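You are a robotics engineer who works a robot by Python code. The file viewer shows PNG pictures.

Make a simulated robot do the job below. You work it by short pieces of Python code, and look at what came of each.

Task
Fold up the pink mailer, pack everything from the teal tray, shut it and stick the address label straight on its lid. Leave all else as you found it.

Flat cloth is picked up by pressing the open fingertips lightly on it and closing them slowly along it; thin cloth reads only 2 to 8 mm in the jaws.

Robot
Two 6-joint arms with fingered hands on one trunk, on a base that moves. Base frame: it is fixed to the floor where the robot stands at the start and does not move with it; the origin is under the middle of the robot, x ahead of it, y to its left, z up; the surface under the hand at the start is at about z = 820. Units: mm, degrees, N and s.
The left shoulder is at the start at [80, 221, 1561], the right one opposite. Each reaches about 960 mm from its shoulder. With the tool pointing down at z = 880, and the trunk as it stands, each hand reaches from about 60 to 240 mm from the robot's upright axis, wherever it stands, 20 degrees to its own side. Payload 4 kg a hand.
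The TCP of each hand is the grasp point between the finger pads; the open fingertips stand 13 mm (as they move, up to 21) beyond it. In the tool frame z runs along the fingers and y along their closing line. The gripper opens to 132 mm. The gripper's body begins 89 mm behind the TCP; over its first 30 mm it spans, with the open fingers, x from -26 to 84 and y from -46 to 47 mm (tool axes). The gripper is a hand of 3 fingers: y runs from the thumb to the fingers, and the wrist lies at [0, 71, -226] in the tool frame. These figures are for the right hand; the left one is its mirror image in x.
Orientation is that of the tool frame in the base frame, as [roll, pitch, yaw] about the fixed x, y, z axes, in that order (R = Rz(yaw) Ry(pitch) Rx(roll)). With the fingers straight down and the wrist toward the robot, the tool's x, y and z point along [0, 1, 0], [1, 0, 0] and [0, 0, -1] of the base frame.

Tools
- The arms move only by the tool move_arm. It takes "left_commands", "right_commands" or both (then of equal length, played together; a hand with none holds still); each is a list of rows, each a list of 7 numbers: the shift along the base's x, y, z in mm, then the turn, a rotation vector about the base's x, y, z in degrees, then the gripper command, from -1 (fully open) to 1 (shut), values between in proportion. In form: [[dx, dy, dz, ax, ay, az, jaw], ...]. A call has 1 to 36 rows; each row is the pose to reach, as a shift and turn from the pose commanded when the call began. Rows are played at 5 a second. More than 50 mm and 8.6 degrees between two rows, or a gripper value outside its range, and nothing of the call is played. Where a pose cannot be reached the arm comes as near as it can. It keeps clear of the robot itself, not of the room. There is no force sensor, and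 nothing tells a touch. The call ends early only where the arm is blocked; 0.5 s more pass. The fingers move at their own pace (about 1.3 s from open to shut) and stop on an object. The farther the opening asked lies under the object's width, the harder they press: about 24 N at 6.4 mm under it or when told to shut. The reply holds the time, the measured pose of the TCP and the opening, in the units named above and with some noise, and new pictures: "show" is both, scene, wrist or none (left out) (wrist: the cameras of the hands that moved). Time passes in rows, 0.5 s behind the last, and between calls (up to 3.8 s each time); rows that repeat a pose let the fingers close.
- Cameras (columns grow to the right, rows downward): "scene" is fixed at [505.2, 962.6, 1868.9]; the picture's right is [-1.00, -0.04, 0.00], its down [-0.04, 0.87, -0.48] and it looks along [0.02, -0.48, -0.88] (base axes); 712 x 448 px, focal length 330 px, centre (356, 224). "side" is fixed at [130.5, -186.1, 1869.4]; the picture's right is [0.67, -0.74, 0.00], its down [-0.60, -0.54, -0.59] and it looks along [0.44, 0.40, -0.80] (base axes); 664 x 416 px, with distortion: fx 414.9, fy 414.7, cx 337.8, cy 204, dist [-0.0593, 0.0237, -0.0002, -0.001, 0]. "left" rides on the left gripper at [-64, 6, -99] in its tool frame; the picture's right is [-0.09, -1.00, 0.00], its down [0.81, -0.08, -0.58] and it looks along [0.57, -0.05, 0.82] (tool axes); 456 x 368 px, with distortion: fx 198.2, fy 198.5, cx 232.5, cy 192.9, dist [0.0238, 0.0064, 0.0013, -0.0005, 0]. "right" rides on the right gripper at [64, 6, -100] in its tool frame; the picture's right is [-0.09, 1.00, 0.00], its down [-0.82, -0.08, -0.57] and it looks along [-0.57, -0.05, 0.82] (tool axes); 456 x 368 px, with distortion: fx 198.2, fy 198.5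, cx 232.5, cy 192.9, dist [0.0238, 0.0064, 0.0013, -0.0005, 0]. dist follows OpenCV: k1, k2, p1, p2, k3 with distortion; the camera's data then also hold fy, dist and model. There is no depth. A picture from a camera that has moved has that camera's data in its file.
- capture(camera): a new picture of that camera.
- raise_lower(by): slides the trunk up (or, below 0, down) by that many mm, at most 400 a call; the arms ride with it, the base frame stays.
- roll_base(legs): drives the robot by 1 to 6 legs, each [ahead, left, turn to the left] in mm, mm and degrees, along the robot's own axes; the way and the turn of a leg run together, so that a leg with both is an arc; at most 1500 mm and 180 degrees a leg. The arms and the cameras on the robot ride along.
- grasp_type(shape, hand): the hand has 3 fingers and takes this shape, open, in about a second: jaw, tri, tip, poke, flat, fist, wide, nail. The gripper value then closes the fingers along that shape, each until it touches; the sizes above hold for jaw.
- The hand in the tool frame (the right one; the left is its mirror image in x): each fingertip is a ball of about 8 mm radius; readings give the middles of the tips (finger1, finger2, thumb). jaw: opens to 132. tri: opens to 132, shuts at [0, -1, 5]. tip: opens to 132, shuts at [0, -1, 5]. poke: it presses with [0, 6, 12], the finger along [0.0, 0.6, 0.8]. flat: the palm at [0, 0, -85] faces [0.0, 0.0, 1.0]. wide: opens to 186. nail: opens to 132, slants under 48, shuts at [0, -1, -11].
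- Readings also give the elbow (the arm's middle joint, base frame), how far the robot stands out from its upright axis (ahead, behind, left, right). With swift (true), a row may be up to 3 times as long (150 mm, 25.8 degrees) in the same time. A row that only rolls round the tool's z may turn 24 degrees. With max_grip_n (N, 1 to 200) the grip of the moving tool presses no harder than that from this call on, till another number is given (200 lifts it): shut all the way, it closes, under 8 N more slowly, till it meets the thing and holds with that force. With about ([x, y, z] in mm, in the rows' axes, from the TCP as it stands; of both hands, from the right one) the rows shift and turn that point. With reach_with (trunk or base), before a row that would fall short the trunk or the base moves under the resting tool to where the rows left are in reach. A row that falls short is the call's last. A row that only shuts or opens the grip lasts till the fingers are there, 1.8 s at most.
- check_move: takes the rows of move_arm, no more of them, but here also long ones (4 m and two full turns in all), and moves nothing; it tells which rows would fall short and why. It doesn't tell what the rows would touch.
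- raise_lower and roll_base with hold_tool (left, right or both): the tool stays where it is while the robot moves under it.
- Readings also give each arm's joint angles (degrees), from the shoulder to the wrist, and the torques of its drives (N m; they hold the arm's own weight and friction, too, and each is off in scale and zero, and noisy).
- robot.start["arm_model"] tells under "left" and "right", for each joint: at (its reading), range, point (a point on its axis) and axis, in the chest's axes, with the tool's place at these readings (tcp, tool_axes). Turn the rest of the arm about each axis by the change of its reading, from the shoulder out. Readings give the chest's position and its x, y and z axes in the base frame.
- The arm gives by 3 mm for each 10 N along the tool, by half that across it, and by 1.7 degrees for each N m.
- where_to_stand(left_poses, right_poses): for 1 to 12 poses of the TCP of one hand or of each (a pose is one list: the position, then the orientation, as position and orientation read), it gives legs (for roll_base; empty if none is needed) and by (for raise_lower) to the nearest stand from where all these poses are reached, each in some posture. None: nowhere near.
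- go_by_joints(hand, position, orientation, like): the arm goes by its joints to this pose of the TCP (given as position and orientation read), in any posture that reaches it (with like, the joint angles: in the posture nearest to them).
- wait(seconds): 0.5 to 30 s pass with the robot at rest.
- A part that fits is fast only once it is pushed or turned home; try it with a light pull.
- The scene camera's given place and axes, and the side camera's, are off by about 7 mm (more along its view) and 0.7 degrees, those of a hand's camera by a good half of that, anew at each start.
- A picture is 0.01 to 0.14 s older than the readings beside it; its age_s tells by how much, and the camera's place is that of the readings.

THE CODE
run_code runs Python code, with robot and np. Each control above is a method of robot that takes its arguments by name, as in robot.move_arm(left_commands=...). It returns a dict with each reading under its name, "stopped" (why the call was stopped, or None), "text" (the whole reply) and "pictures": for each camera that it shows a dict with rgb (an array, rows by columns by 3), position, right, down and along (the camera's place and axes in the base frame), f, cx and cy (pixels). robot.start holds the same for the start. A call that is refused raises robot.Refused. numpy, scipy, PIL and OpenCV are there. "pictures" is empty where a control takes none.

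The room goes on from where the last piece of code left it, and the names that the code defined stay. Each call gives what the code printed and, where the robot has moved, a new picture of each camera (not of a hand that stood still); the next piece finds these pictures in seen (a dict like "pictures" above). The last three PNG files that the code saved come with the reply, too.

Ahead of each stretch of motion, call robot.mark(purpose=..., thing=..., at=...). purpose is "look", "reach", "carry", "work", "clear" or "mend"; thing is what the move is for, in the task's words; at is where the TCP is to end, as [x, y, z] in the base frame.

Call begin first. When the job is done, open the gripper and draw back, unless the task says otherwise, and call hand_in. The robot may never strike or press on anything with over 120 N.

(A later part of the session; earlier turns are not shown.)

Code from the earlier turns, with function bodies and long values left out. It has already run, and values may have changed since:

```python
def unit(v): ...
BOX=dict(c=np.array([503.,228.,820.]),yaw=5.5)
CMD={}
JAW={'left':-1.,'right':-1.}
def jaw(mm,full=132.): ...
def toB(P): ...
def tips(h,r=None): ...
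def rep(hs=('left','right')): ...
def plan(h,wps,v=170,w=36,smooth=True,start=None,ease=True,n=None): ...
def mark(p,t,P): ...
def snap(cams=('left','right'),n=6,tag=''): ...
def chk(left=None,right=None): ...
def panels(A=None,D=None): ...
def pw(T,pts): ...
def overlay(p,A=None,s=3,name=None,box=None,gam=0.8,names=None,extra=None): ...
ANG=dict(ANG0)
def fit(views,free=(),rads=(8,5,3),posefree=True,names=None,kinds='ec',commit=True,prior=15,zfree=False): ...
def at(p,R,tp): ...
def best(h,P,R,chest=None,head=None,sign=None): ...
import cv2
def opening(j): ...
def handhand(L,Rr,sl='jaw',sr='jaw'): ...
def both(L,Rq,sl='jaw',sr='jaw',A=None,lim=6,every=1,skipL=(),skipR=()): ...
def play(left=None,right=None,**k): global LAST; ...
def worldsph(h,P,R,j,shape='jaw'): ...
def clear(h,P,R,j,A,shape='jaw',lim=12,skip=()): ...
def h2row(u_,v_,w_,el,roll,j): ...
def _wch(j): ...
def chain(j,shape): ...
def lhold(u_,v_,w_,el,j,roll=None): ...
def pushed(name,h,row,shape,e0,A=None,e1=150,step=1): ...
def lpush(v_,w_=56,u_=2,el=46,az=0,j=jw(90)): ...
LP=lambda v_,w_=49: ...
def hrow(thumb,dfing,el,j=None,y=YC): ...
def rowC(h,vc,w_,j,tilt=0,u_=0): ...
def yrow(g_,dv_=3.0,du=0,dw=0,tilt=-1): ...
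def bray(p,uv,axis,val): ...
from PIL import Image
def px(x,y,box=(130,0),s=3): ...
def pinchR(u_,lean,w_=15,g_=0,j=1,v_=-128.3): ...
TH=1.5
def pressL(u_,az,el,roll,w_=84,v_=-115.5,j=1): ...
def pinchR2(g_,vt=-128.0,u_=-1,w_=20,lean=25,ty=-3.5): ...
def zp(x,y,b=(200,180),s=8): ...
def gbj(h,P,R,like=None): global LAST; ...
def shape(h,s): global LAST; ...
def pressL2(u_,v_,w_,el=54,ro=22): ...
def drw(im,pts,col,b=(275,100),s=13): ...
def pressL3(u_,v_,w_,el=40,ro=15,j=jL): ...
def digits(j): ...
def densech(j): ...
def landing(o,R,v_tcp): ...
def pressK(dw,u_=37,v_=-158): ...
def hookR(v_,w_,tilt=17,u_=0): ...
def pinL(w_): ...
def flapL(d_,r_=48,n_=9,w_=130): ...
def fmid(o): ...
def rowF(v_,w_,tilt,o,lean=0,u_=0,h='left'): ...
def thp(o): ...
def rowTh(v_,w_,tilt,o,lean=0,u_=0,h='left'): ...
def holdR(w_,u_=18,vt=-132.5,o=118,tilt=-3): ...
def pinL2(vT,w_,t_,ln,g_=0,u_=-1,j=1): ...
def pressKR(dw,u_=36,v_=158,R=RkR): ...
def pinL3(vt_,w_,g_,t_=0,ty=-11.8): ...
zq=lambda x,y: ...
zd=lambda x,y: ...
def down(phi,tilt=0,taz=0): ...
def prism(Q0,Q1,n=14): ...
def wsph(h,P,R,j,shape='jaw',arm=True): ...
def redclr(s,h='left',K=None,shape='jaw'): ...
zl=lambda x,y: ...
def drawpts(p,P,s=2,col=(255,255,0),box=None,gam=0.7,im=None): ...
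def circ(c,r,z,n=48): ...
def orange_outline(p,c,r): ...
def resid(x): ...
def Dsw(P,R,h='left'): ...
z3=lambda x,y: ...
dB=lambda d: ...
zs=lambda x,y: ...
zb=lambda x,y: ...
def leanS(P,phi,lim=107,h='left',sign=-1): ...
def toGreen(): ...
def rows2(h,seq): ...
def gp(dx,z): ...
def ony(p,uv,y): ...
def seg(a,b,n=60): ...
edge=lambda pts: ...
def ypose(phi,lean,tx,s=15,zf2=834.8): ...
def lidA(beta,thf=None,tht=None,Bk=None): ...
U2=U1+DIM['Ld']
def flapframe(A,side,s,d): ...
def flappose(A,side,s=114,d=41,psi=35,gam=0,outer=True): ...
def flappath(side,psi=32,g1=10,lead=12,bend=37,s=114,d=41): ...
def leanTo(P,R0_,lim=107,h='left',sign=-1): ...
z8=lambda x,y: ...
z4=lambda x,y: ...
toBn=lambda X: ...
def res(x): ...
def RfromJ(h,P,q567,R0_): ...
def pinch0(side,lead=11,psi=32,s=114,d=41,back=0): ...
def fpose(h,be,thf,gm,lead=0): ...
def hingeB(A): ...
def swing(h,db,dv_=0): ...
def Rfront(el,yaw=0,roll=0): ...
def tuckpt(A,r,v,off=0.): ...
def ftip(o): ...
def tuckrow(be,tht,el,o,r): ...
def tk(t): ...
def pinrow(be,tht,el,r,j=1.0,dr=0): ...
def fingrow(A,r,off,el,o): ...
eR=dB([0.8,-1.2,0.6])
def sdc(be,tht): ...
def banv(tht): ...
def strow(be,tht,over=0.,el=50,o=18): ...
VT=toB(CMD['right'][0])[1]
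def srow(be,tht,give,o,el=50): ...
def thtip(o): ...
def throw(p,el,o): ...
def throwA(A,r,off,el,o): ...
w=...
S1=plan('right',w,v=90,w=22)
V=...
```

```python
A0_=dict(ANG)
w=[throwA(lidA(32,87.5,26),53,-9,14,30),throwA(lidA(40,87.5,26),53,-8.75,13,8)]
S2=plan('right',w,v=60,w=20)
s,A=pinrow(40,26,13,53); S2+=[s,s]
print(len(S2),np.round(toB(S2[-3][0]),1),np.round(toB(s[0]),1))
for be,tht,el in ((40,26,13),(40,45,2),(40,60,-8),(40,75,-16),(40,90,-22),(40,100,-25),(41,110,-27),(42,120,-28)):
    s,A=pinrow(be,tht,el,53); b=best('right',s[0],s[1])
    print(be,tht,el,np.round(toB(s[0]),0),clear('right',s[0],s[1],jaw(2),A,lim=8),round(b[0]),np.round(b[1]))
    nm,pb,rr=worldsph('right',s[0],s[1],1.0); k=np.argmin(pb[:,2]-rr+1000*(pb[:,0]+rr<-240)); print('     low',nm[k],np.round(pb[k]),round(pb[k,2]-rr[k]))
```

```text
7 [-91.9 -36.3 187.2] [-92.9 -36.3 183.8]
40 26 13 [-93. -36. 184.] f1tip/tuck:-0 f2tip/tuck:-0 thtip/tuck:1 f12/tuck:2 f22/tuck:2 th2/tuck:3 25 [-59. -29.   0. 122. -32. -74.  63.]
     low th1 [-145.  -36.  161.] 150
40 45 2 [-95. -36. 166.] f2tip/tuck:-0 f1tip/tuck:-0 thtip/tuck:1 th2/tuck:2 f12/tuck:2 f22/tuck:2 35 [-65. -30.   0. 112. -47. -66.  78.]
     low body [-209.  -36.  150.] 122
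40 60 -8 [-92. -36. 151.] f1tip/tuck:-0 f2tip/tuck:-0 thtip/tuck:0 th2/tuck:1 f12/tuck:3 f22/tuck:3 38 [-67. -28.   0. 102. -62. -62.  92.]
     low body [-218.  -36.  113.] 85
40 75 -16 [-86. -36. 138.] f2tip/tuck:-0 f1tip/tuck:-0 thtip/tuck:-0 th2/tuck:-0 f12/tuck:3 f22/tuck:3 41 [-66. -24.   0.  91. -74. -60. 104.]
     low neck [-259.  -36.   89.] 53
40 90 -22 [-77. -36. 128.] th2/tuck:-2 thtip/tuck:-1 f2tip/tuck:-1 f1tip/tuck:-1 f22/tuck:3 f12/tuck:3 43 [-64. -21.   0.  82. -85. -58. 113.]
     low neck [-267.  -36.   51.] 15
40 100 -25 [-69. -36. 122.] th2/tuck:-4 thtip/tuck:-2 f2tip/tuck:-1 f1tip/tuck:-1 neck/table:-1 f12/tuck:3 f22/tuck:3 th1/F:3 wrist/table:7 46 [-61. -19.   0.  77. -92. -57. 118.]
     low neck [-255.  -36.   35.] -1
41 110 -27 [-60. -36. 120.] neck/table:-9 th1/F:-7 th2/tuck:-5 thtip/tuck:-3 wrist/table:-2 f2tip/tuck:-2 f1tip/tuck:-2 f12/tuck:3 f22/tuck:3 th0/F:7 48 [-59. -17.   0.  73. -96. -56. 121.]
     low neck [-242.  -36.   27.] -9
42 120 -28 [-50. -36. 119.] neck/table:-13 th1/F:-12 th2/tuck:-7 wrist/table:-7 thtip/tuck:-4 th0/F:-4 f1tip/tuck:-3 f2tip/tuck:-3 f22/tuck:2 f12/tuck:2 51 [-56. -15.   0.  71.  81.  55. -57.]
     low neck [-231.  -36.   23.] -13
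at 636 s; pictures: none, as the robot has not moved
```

```python
w=[throwA(lidA(32,87.5,26),55,-9,14,30),throwA(lidA(40,87.5,26),56,-8.75,12,8)]
S2=plan('right',w,v=60,w=20)
s,A=pinrow(40,26,12,56); S2+=[s,s]
if chk(None,S2):
    mark('work','pink mailer lid: lift and pinch its tuck',S2[-1][0])
    play(None,S2,max_grip_n=22); rep()
    V=snap(('left','right','scene','side'),4)
    ANG.update(lidA(40,87.5,27))
    fit([V['right'],V['left'],V['scene'],V['side']],('lid','tuck'))
    overlay(V['right'],ANG,2,'r.png'); overlay(V['scene'],ANG,6,'sc.png',box=(310,130,430,240)); overlay(V['side'],ANG,6,'sd.png',box=(260,190,390,320))
```

```text
check: ok
t 637.8 stopped None chest [46.3, 200.3, 1492.5]
left tcpB [97.2 -7.7 60.1] err [ 2.1  0.6 -3.4] [ 0.1 -0.1 -0. ] open 60.3 jaw
   tips tool [[-11.8, 38.2, 6.1], [12.6, 38.6, 5.4], [0.0, -39.7, 4.3]] 
   tips box [[89.0, -47.2, 62.0], [113.3, -45.2, 62.8], [93.7, 30.1, 47.7]]
   q [-28.8, 30.0, 0.0, 55.0, -23.4, -100.8, -56.6] tau [-1.73, 17.66, -1.51, 6.07, -0.09, -0.23, -0.26]
right tcpB [-96.1 -37.4 185.6] err [-0.3 -1.1  1.1] [0.2 0.2 0. ] open 13.9 jaw
   tips tool [[11.8, 8.6, 2.3], [-12.2, 8.3, 2.0], [0.0, -6.4, -1.4]] 
   tips box [[-92.0, -25.6, 193.6], [-92.4, -49.6, 193.2], [-98.8, -37.3, 179.6]]
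   q [-61.2, -30.2, 0.0, 122.4, -33.8, -74.4, 65.0] tau [-0.43, 0.39, 0.38, 7.3, -0.78, 0.39, 0.06]
fit n [38, 6, 46, 101] med 0.26 c [520.5  229.14 822.  ] yaw 5.84 {'lid': 49.9, 'tuck': 22.8}
at 638 s; pictures: scene, right, side, r.png, sc.png, sd.png
```

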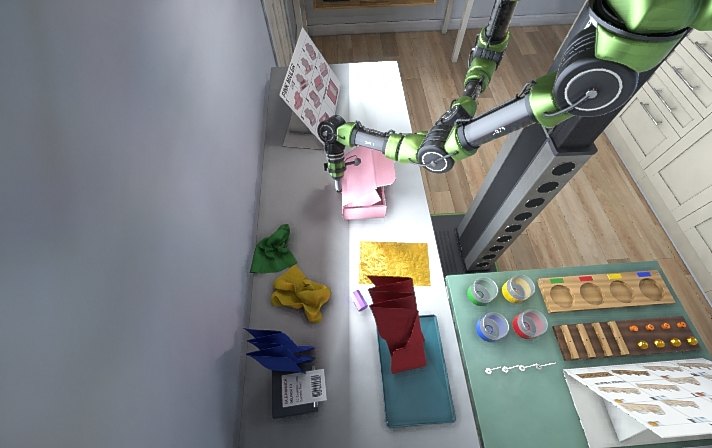

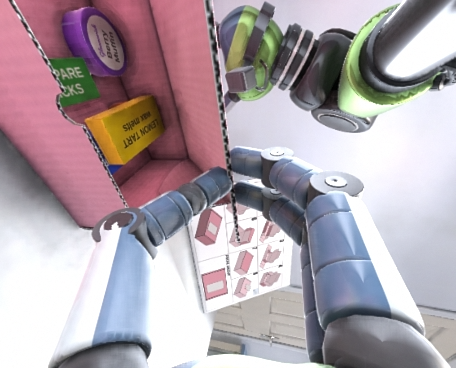

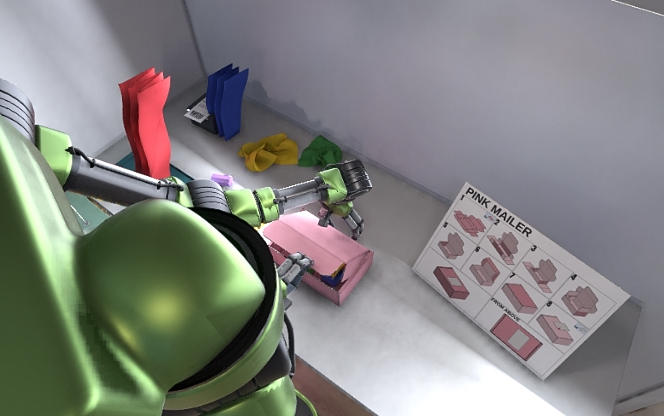

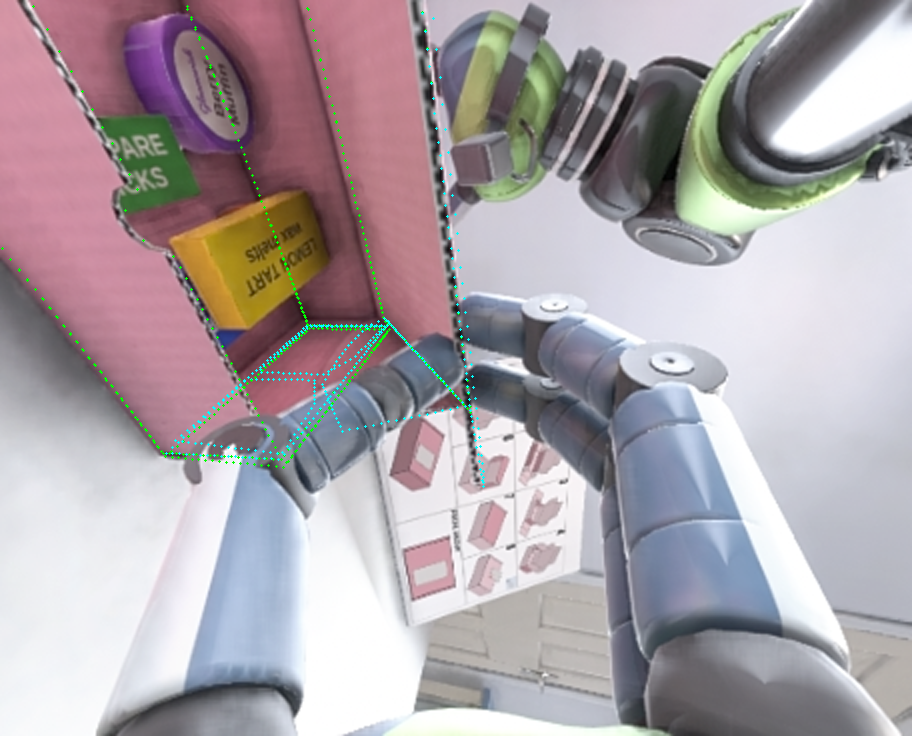

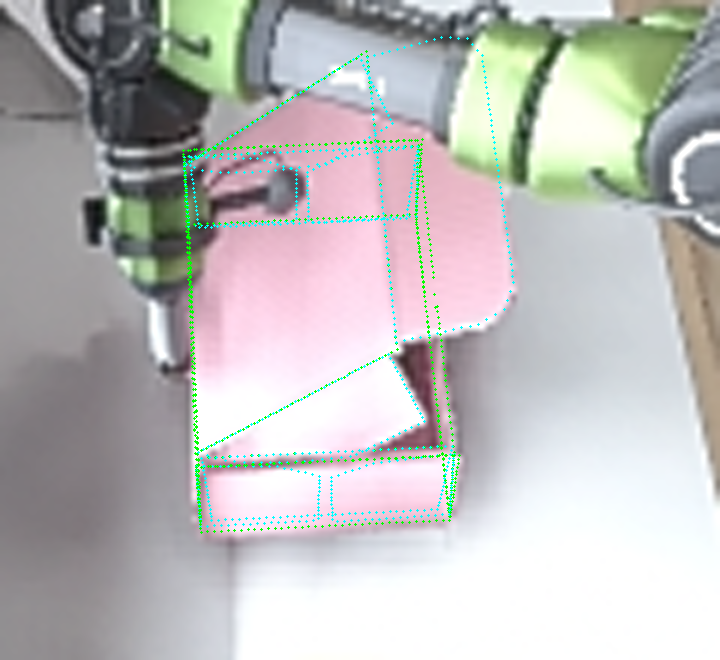

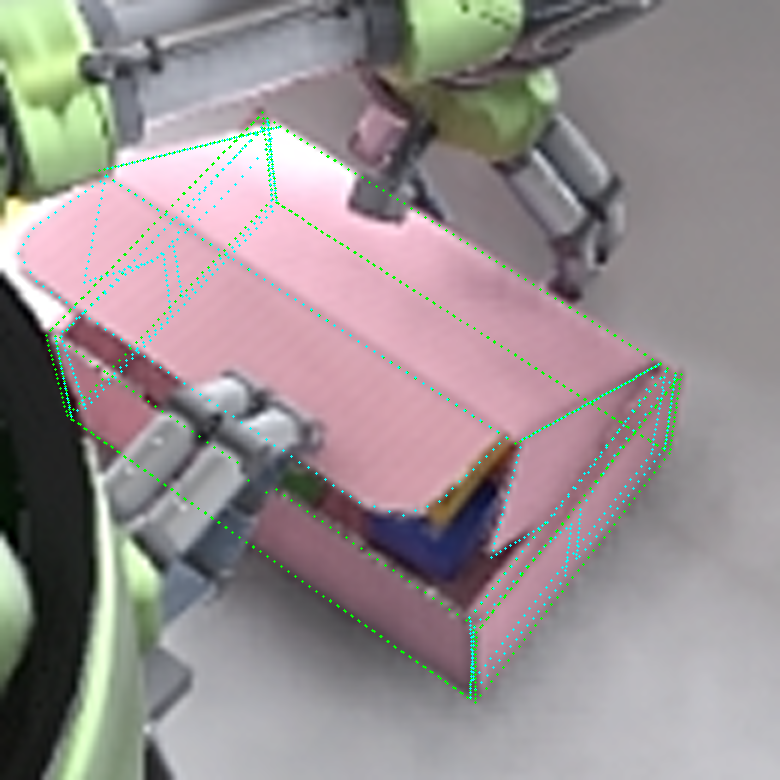

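```python
tp=np.array([0,0.5,1.0]); r0=61.5
def pp(be,tht,r=r0): return tuckpt(lidA(be,87.5,tht),r,VT,off=0.9)
P0,R0c=CMD['right']; c0=toB(P0+R0c@tp); off0=c0-pp(40.1,22.8); print(c0,off0)
Hh=np.array([77,VT,73.8])
w=[]
for be,tht,el,d in ((40,35,5,1),(40,48,-3,4),(39.7,61,-10,7),(39.5,74,-16,7),(39.5,86,-20,6.5),(39.5,98,-22,6)):
    p=pp(be,tht); p=p+d*unit(Hh-p)+off0*0.5
    P,R=at(p,Rfront(el),tp); w.append((P,R,1.0))
    print(tht,np.round(p),clear('right',P-dB([d*0.6,0,0]),R,1.0,lidA(be,87.5,tht),lim=8,skip=('tuck',)))
S3=plan('right',w,v=35,w=14); print(len(S3))
if chk(None,S3):
    mark('work','pink mailer: fold the tuck',S3[-1][0])
    play(None,S3); rep()
    V=snap(('left','right','scene','side'),4)
    ANG.update(lidA(39.5,87.5,97))
    fit([V['right'],V['left'],V['scene'],V['side']],('lid','tuck'))
    overlay(V['right'],ANG,2,'r.png'); overlay(V['scene'],ANG,6,'sc.png',box=(310,130,430,240)); overlay(V['side'],ANG,6,'sd.png',box=(260,190,390,320))
```

```text
[-97.12 -35.84 184.76] [-2.22  1.67 -4.43]
35 [-98. -37. 173.] 
48 [-96. -37. 158.] 
61 [-90. -37. 143.] 
74 [-84. -37. 130.] 
86 [-76. -37. 120.] 
98 [-67. -37. 113.] neck/table:-1 th1/F:2 th2/F:5
15
check: ok
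t 641.4 stopped None chest [46.0, 200.5, 1492.6]
left tcpB [94.7 -6.8 61.5] err [ 2.1  0.2 -2. ] [ 0.1 -0.3  0.2] open 60.3 jaw
   tips tool [[-11.3, 37.8, 5.4], [12.6, 38.6, 5.4], [0.0, -39.7, 4.3]] 
   tips box [[87.3, -45.9, 64.0], [111.1, -44.2, 64.3], [91.0, 30.9, 49.0]]
   q [-28.7, 30.3, 0.0, 54.5, -23.4, -100.5, -56.3] tau [-3.32, 15.35, -1.32, 4.87, 0.58, -1.38, -0.92]
right tcpB [-70.2 -37.8 113.3] err [-2.9 -1.1  1.5] [ 0.3 -0.6  0.2] open 12.7 jaw
   tips tool [[12.0, 10.0, 2.9], [-12.5, 9.7, 3.0], [-0.6, -10.3, 0.6]] 
   tips box [[-71.4, -25.8, 123.7], [-71.1, -50.3, 123.4], [-65.7, -38.3, 104.0]]
   q [-61.5, -18.9, 0.0, 77.5, -89.0, -56.7, 116.8] tau [1.01, 2.65, 0.89, 4.73, 0.9, 0.75, -0.07]
fit n [41, 5, 28, 95] med 0.28 c [519.06 231.32 822.  ] yaw 7.06 {'lid': 48.7, 'tuck': 96.9}
at 641 s; pictures: scene, right, side, r.png, sc.png, sd.png
```

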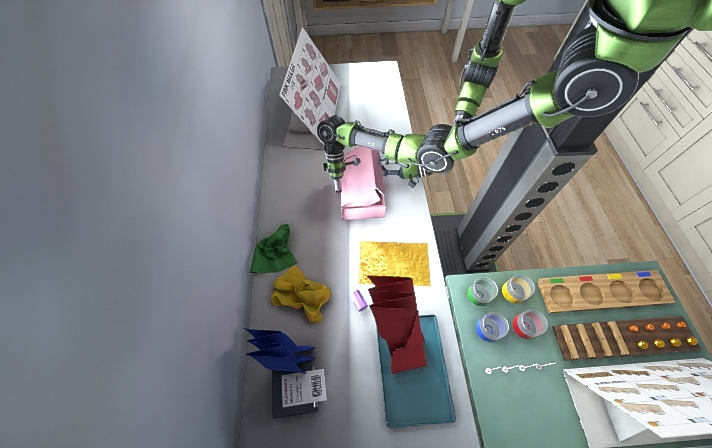

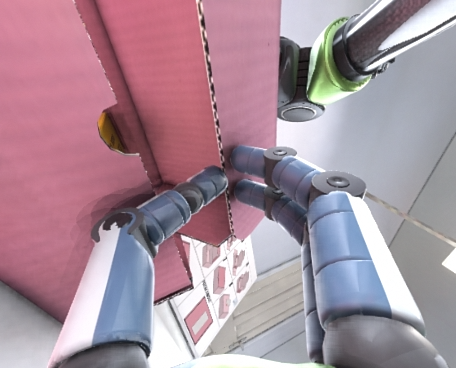

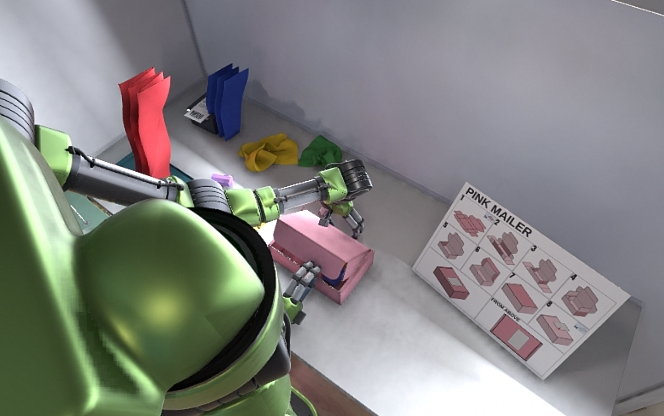

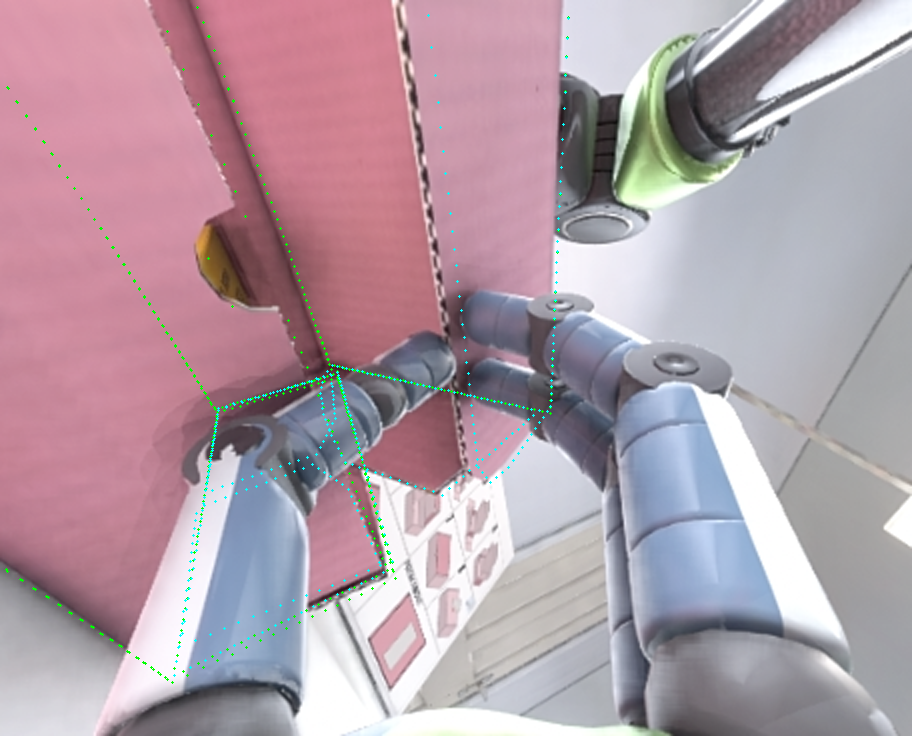

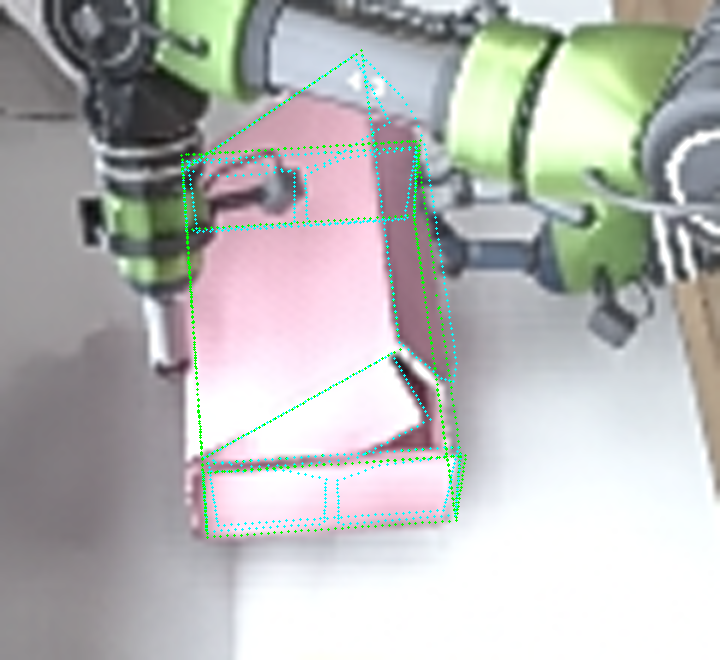

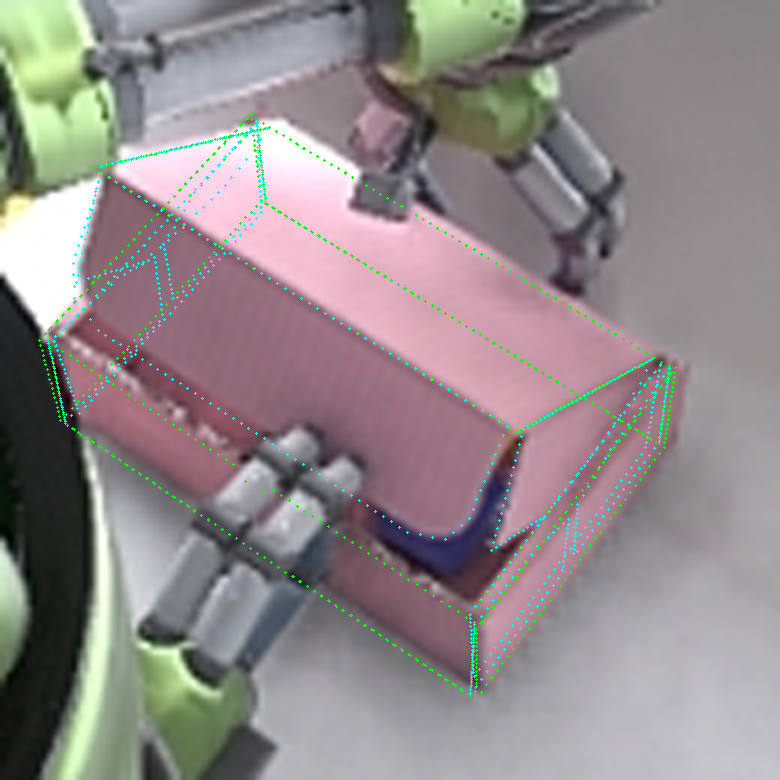

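```python
BOX['c'][:2]=[523,230]; BOX['yaw']=6.0; ANG.update(lidA(41,87.5,103))
fit([V['right'],V['scene'],V['side']],('lid','tuck'),rads=(5,3,2))
overlay(V['right'],ANG,2,'r.png'); overlay(V['scene'],ANG,6,'sc.png',box=(310,130,430,240)); overlay(V['side'],ANG,6,'sd.png',box=(260,190,390,320))
rep()
T=panels(ANG)['tuck'][0]
for t in tips('right'):
    q_=(toB(t)-[0,0,TH]-T[:3,3])@T[:3,:3]; print(np.round([q_[0]-U2,q_[1],-q_[2]],1))
```

```text
fit n [17, 29, 110] med 0.27 c [515.38 229.64 822.  ] yaw 7.32 {'lid': 47.0, 'tuck': 104.3}
t 641.4 stopped None chest [46.0, 200.5, 1492.6]
left tcpB [ 99.5 -10.4  61.5] err [ 2.2  0.1 -2. ] [ 0.1 -0.3  0.2] open 60.3 jaw
   tips tool [[-11.3, 37.8, 5.4], [12.6, 38.6, 5.4], [0.0, -39.7, 4.3]] 
   tips box [[91.1, -49.2, 64.0], [115.0, -48.2, 64.3], [96.7, 27.4, 49.0]]
   q [-28.7, 30.3, 0.0, 54.5, -23.4, -100.5, -56.3] tau [-3.32, 15.35, -1.32, 4.87, 0.58, -1.38, -0.92]
right tcpB [-66.1 -37.1 113.3] err [-3.  -1.   1.5] [ 0.3 -0.6  0.2] open 12.7 jaw
   tips tool [[12.0, 10.0, 2.9], [-12.5, 9.7, 3.0], [-0.6, -10.3, 0.6]] 
   tips box [[-67.0, -25.1, 123.7], [-67.4, -49.6, 123.4], [-61.6, -37.8, 104.0]]
   q [-61.5, -18.9, 0.0, 77.5, -89.0, -56.7, 116.8] tau [1.01, 2.65, 0.89, 4.73, 0.9, 0.75, -0.07]
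[ 61.8 -25.1   6.4]
[ 62.3 -49.6   6.5]
[ 76.5 -37.8  -7.8]
at 641 s; pictures: r.png, sc.png, sd.png
```

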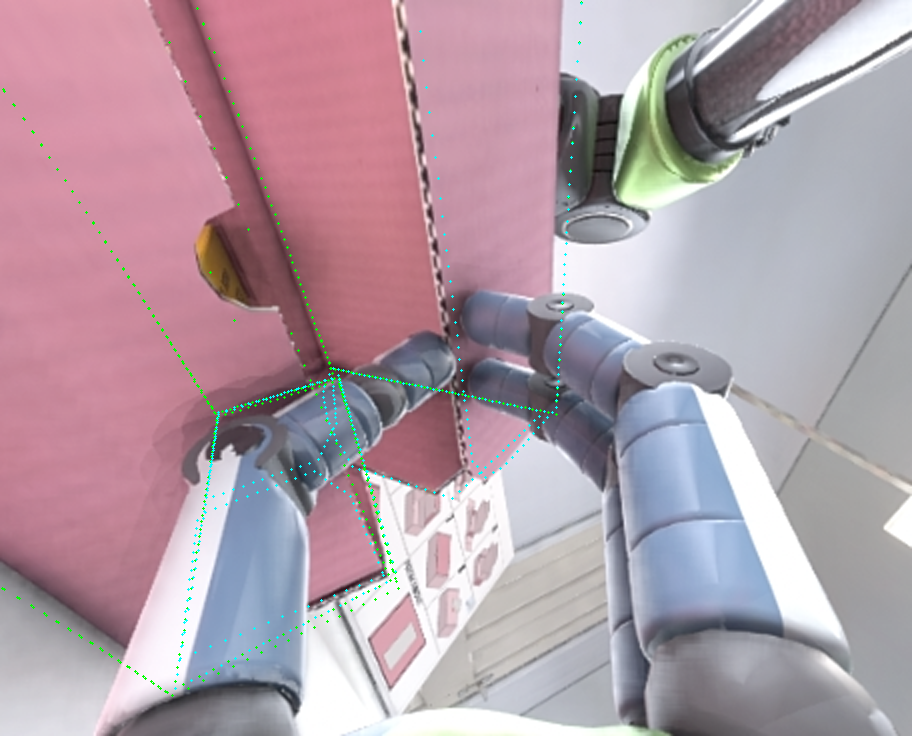

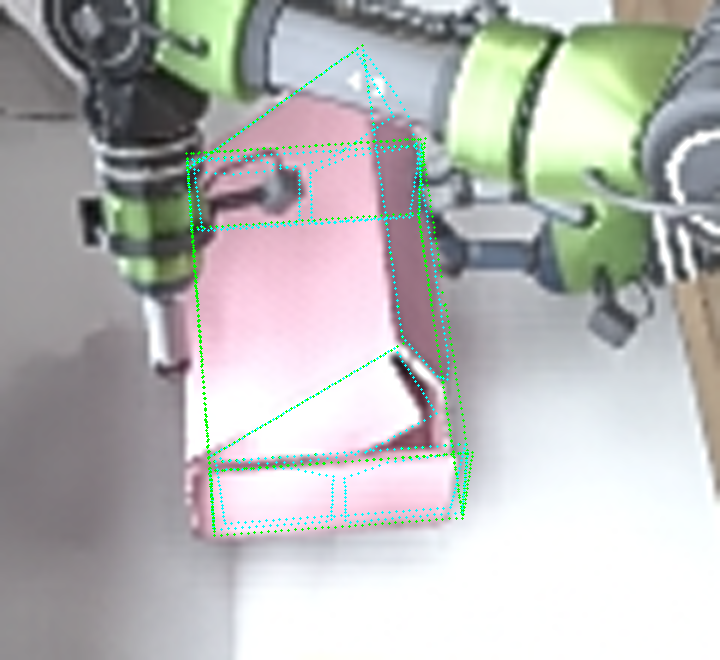

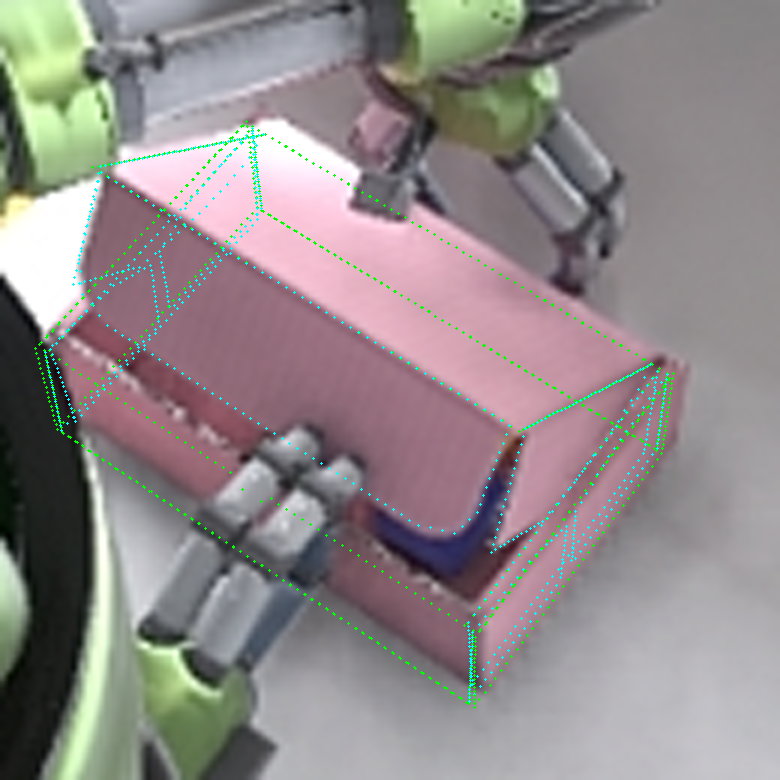

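```python
BOX['c'][:2]=[525,230]; BOX['yaw']=6.0; ANG.update(lidA(40,87.5,98))
fit([V['right'],V['scene'],V['side']],(),rads=(5,3,2),names=('F','oL','oR','base'))
fit([V['right'],V['scene'],V['side']],('lid','tuck'),rads=(6,4,3),posefree=False)
overlay(V['right'],ANG,2,'r.png'); overlay(V['scene'],ANG,6,'sc.png',box=(310,130,430,240)); overlay(V['side'],ANG,6,'sd.png',box=(260,190,390,320))
T=panels(ANG)['tuck'][0]
def intuck(t,A=None,n='tuck'):
    T=panels(A or ANG)[n][0]; q_=(toB(t)-[0,0,TH]-T[:3,3])@T[:3,:3]; return np.round([q_[0]-U2,q_[1],-q_[2]],1)
for t in tips('right'): print(intuck(t),np.round(toB(t),1))
print([np.round(toB(t),1) for t in tips('left')])
```

```text
fit n [0, 1, 16] med 0.01 c [527.86 225.43 822.  ] yaw 3.08 {}
fit n [22, 38, 63] med 0.62 c [527.86 225.43 822.  ] yaw 3.12 {'lid': 51.0, 'tuck': 91.4}
[ 58.2 -25.1   4.2] [-77.2 -25.1 123.7]
[ 57.6 -49.5   2.8] [-75.8 -49.5 123.4]
[ 69.9 -37.3 -12.8] [-70.9 -37.3 104. ]
[array([ 82.2, -37.6,  64. ]), array([106. , -34.8,  64.3]), array([82.2, 39.3, 49. ])]
at 641 s; pictures: r.png, sc.png, sd.png
```

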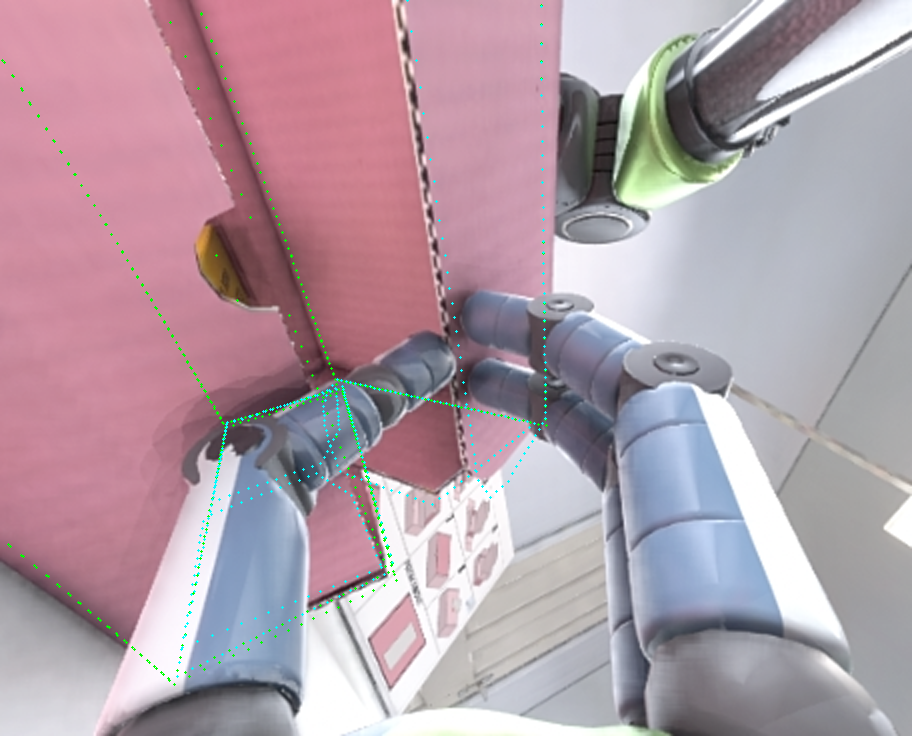

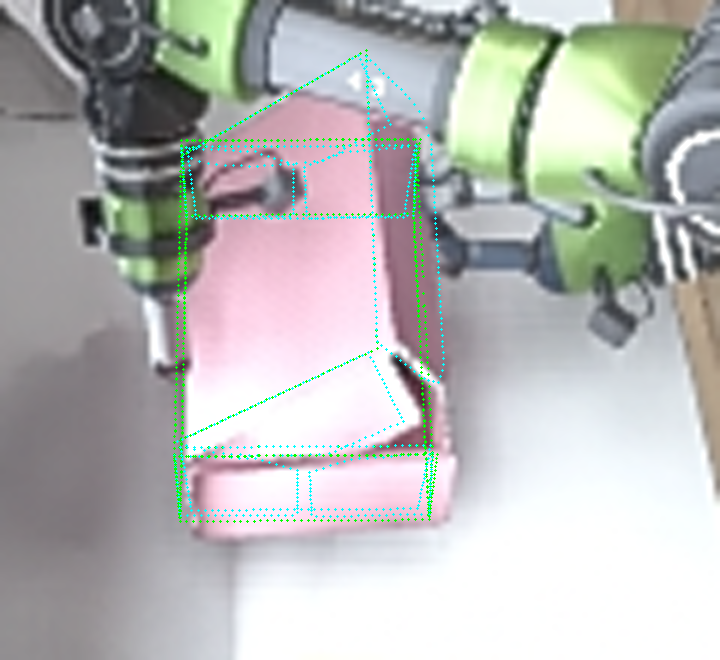

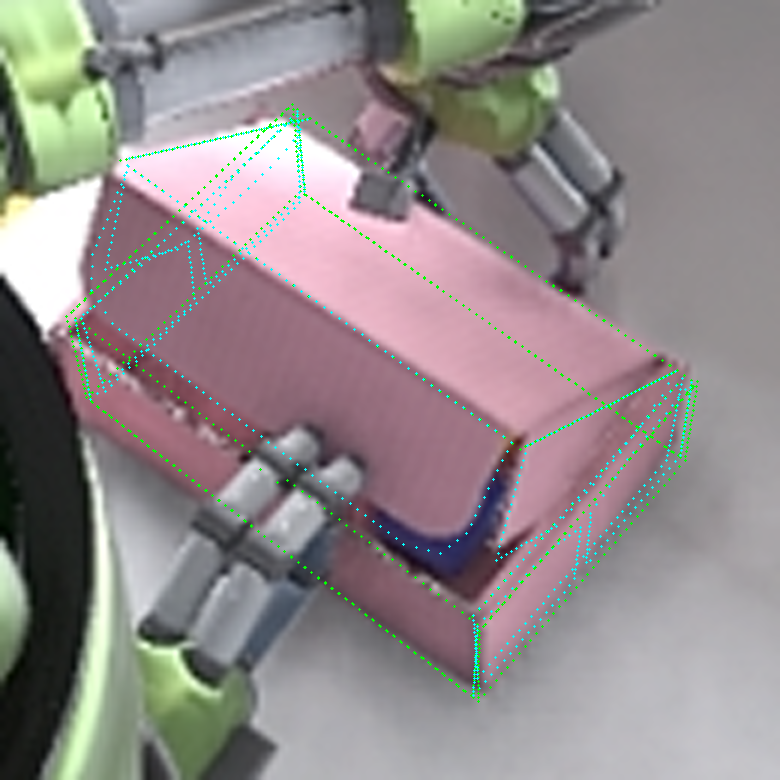

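```python
BOX['c'][:2]=[521.5,229.8]; BOX['yaw']=6.1; ANG.update(lidA(40.5,87.5,98))
print(np.round(toB(CMD['right'][0]+CMD['right'][1]@tp),1))
w=[]
for be,tht,el,d in ((40,84,-18,3),(40,72,-11,1),(40,62,-4,0)):
    p=pp(be,tht,62.5); p=p+d*unit(Hh-p)+off0*0.4
    P,R=at(p,Rfront(el),tp); w.append((P,R,1.0)); print(np.round(p,1))
S4=plan('right',w,v=60,w=20)
A=lidA(40,87.5,60)
w=[]
p=pp(40,61,66)+off0*0.4; P,R=at(p,Rfront(0),(0,0,4)); w.append((P,R,jaw(22)))
w.append(throwA(A,88,-14,14,36)); w.append(throwA(A,88,8,28,42))
S5=plan('right',w,v=70,w=28,start=S4[-1])
both(None,S5,A=A,lim=6)
print(len(S4),len(S5))
if chk(None,S4+S5):
    mark('reach','pink mailer: regrip on the outside of the tuck',S5[-1][0])
    play(None,S4+S5); rep()
    V=snap(('left','right','scene','side'),4)
    ANG.update(A)
    for nm,c,bx,s_ in (('r.png','right',None,2),('sc.png','scene',(310,130,430,240),6),('sd.png','side',(260,190,390,320),6)): overlay(V[c],ANG,s_,nm,box=bx)
```

```text
[-67.8 -36.9 112.7]
[-81.  -36.8 124.2]
[-90.7 -36.8 135.3]
[-96.3 -36.8 145.5]
hand-hand min (95, 'cam', 'f1tip') row 0 of 8
  left 0 f12/Bk:-4 f1tip/Bk:-4 f12/lid:-3 th2/Bk:-1 th1/lid:-1 th1/Bk:-1 th2/lid:-0 f1tip/lid:1 thtip/Bk:1
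  right 0 f1tip/tuck:-1 f2tip/tuck:-1 f12/tuck:3 f22/tuck:3
6 8
check: ok
t 644.8 stopped None chest [48.4, 199.8, 1491.6]
left tcpB [92.3 -7.9 61.1] err [ 0.8  0.1 -2.4] [0.1 0.  0.1] open 59.8 jaw
   tips tool [[-11.3, 37.8, 5.4], [12.6, 38.6, 5.4], [0.0, -39.7, 4.3]] 
   tips box [[84.6, -46.8, 63.6], [108.5, -45.4, 63.8], [88.7, 29.9, 48.7]]
   q [-28.8, 30.0, 0.0, 55.1, -23.4, -100.9, -56.6] tau [-1.74, 16.5, -1.37, 6.54, -0.18, -0.34, -0.29]
right tcpB [-111.2  -36.9  175.5] err [ 1.5 -0.6  0.5] [0.2 0.3 0.1] open 40.7 jaw
   tips tool [[11.7, 29.3, 6.5], [-11.6, 28.9, 5.0], [0.6, -30.9, 4.0]] 
   tips box [[-91.7, -25.2, 198.3], [-93.1, -48.5, 198.5], [-122.4, -36.2, 146.4]]
   q [-54.3, -27.9, 0.0, 128.3, -17.4, -87.1, 52.7] tau [0.02, 1.54, 0.39, 7.83, -0.44, 0.21, -0.02]
at 645 s; pictures: scene, right, side, r.png, sc.png, sd.png
```

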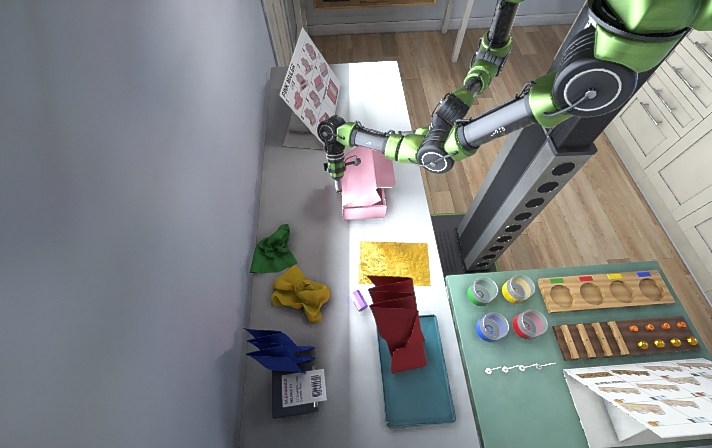

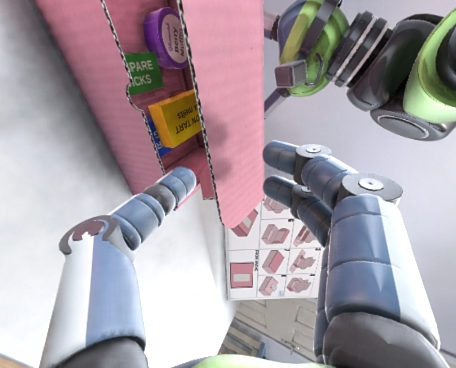

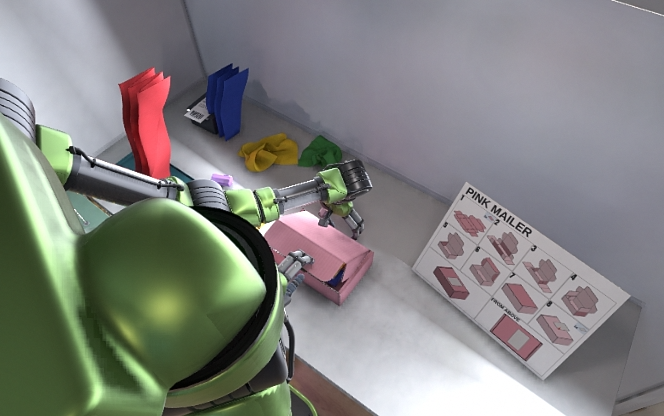

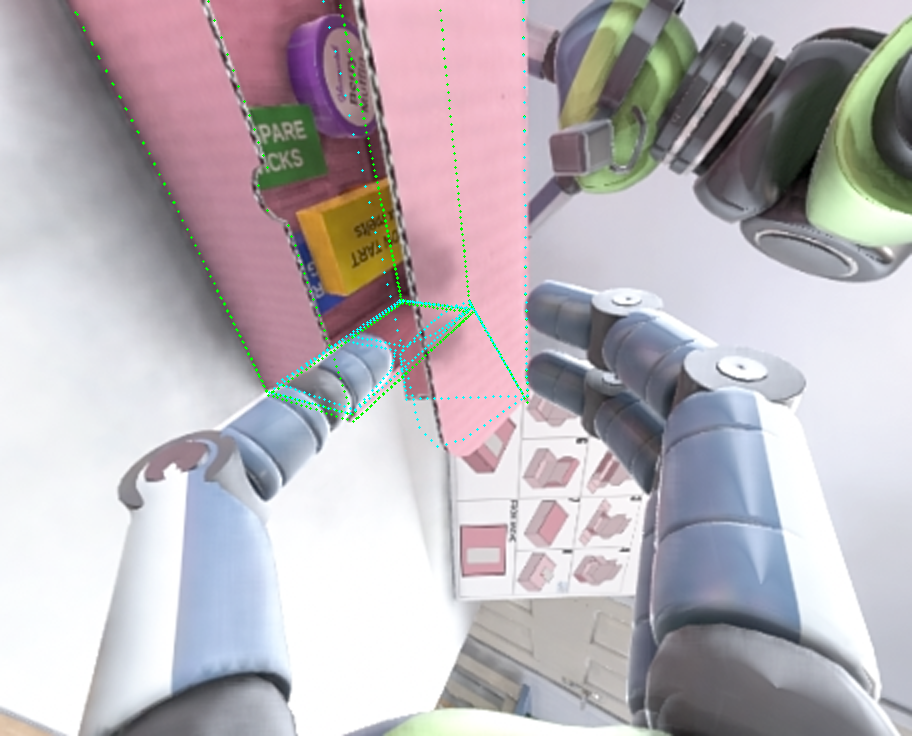

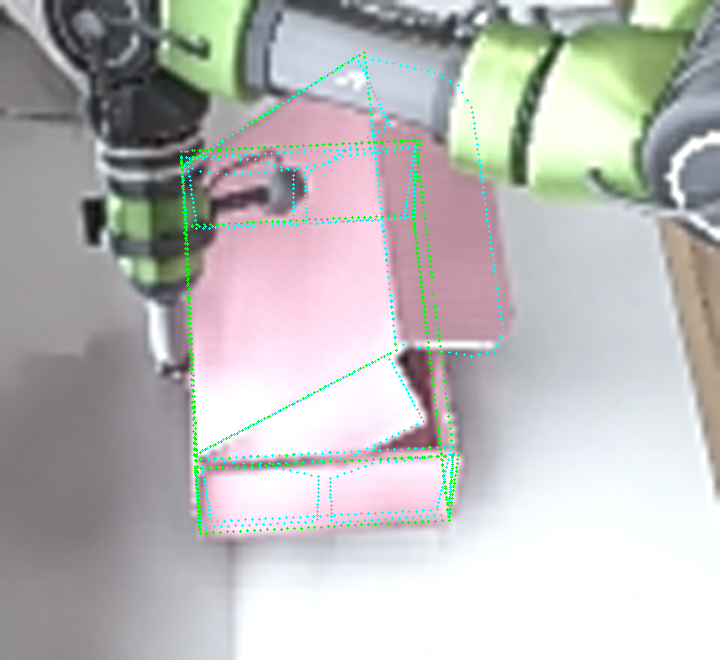

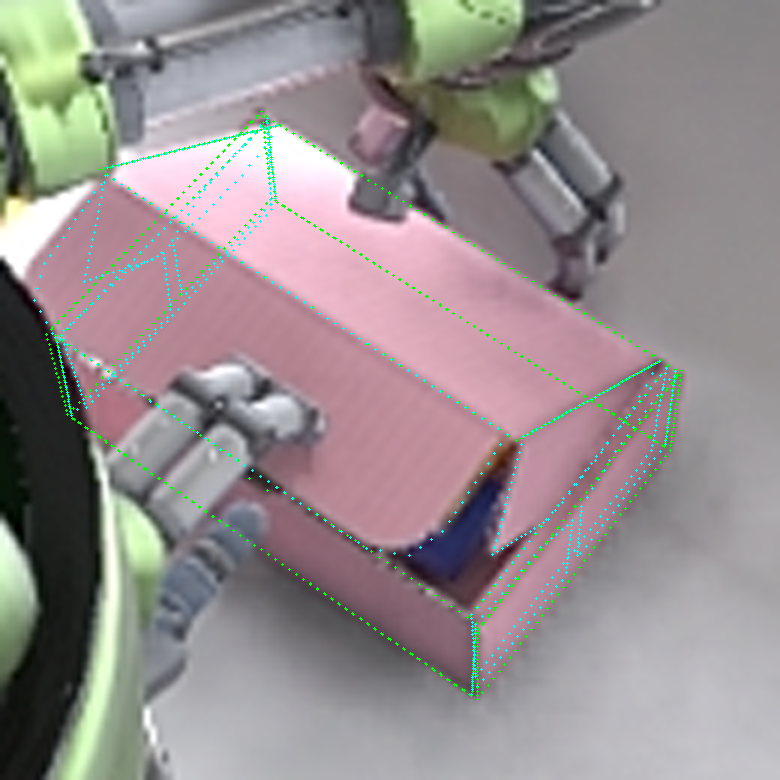

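```python
ANG.update(lidA(40,87.5,52))
fit([V['right'],V['left'],V['scene'],V['side']],('lid','tuck'),rads=(5,3,2))
for nm,c,bx,s_ in (('r.png','right',None,2),('sc.png','scene',(310,130,430,240),6),('sd.png','side',(260,190,390,320),6)): overlay(V[c],ANG,s_,nm,box=bx)
print([np.round(toB(t),1) for t in tips('left')])
print([intuck(t) for t in tips('right')])
```

```text
fit n [60, 3, 47, 99] med 0.24 c [518.39 229.84 822.  ] yaw 6.38 {'lid': 49.5, 'tuck': 48.5}
[array([ 87.5, -47.7,  63.6]), array([111.3, -46.3,  63.8]), array([91.9, 29.1, 48.7])]
[array([ 48.3, -25.2,  35.2]), array([ 49.9, -48.5,  35.6]), array([ 86. , -36. , -11.9])]
at 645 s; pictures: r.png, sc.png, sd.png
```

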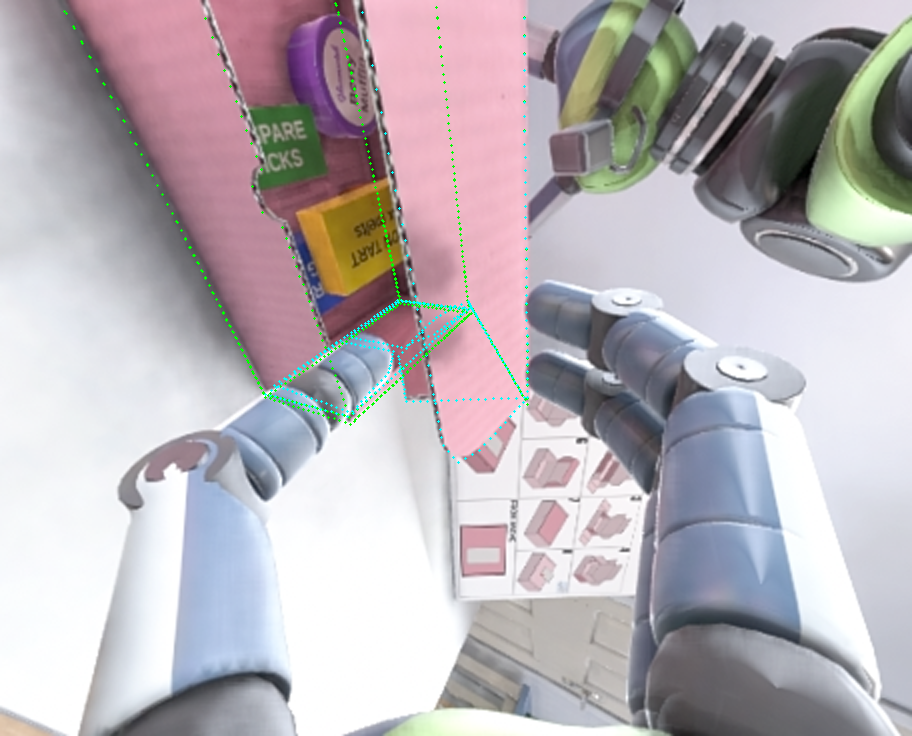

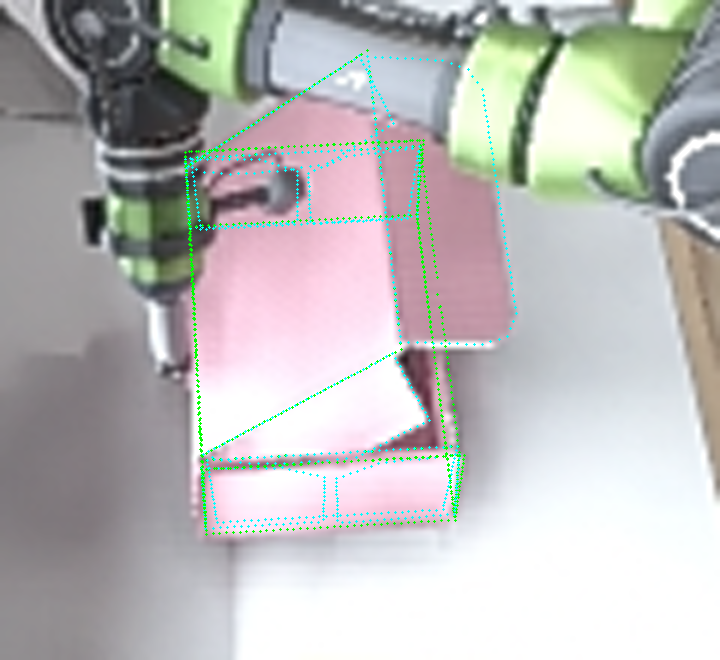

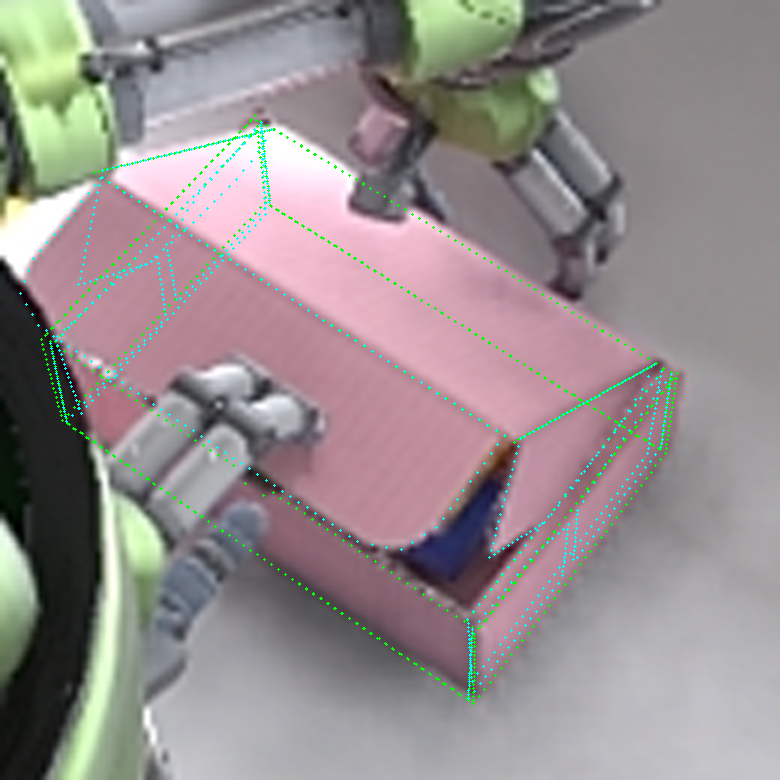

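```python
def lidpt(A,x,v,off):
    T=panels(A)['lid'][0]; return pw(T,[(U2+x,v,-0.75-off)])[0]+[0,0,TH]
def crow(be,tht,r,x,offl,d=0,offt=10.45):
    A=lidA(be,87.5,tht); t=tuckpt(A,r,VT,offt); f=lidpt(A,x,VT,offl); dd=f-t
    o=np.hypot(np.linalg.norm(dd),0)-17; el=np.degrees(np.arctan2(dd[0],dd[2]))-np.degrees(np.arctan2(1,o+17))
    return throw(t+d*np.array([1,0,-0.1]),el,o),A,el,o
s,A,el,o=crow(33,110,47,-20,15); print(el,o,clear('right',*s,A,lim=8))
ELc,Oc=el,o
A=dict(ANG)
w=[throwA(A,86,12,38,44),throwA(A,72,17,44,Oc),throwA(A,58,13,45,Oc)]
S6=plan('right',w,v=70,w=24); both(None,S6,A=A,lim=6)
w=[]
for be,tht,r,d in ((40.3,55,57,1),(39.5,68,55,3),(38.3,80,52.5,5),(36.8,91,50.5,7),(35,101,48.5,8),(33,110,47,9)):
    A=lidA(be,87.5,tht); p=tuckpt(A,r,VT,10.45); s0=throw(p,ELc,Oc); p=p+d*unit(Hh-p); w.append(throw(p,ELc,Oc))
    print(be,tht,np.round(p),clear('right',*s0,A,lim=8),handhand(CMD['left']+(JAW['left'],),w[-1],'jaw','jaw'),np.round(best('right',*w[-1][:2])[1]))
S7=plan('right',w,v=40,w=20,start=S6[-1]); print(len(S6),len(S7)); chk(None,S6+S7)
```

```text
44.895144937359284 48.36334260347054 thtip/tuck:2 f1tip/lid:5 f2tip/lid:5 th2/tuck:7 f22/lid:7 f12/lid:7
hand-hand min (69, 'cam', 'f1tip') row 5 of 6
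  left 0 f12/Bk:-1 f1tip/Bk:-1 f12/lid:-1 th2/Bk:2 th1/Bk:2 th1/lid:2 th2/lid:3 f1tip/lid:3 thtip/Bk:5
  right 4 thtip/tuck:6
  right 5 thtip/tuck:3
40.3 55 [-93. -38. 166.] thtip/tuck:1 th2/tuck:4 (62, 'cam', 'f1tip') [ -38.  -15.    0.  128.   -3. -110.   36.]
39.5 68 [-89. -38. 150.] thtip/tuck:1 th2/tuck:5 (51, 'cam', 'f1tip') [ -38.  -15.    0.  126.   -3. -107.   36.]
38.3 80 [-82. -38. 137.] thtip/tuck:1 th2/tuck:6 (42, 'cam', 'f1tip') [ -37.  -14.    0.  123.   -3. -105.   35.]
36.8 91 [-74. -38. 126.] thtip/tuck:1 f2tip/lid:3 f1tip/lid:3 f1tip/tuck:4 f2tip/tuck:4 f12/lid:6 f22/lid:6 th2/tuck:7 f22/tuck:7 f12/tuck:7 (33, 'cam', 'f1tip') [ -36.  -14.    0.  121.   -3. -103.   34.]
35 101 [-67. -38. 117.] thtip/tuck:2 f1tip/lid:4 f2tip/lid:4 f12/lid:6 f22/lid:6 th2/tuck:7 (27, 'cam', 'f1tip') [ -35.  -13.    0.  119.   -3. -101.   34.]
33 110 [-60. -38. 109.] thtip/tuck:2 f1tip/lid:5 f2tip/lid:5 th2/tuck:7 f22/lid:7 f12/lid:7 (23, 'cam', 'f1tip') [ -34.  -13.    0.  117.   -3. -100.   33.]
6 11
check: ok
at 645 s; pictures: scene, side
```

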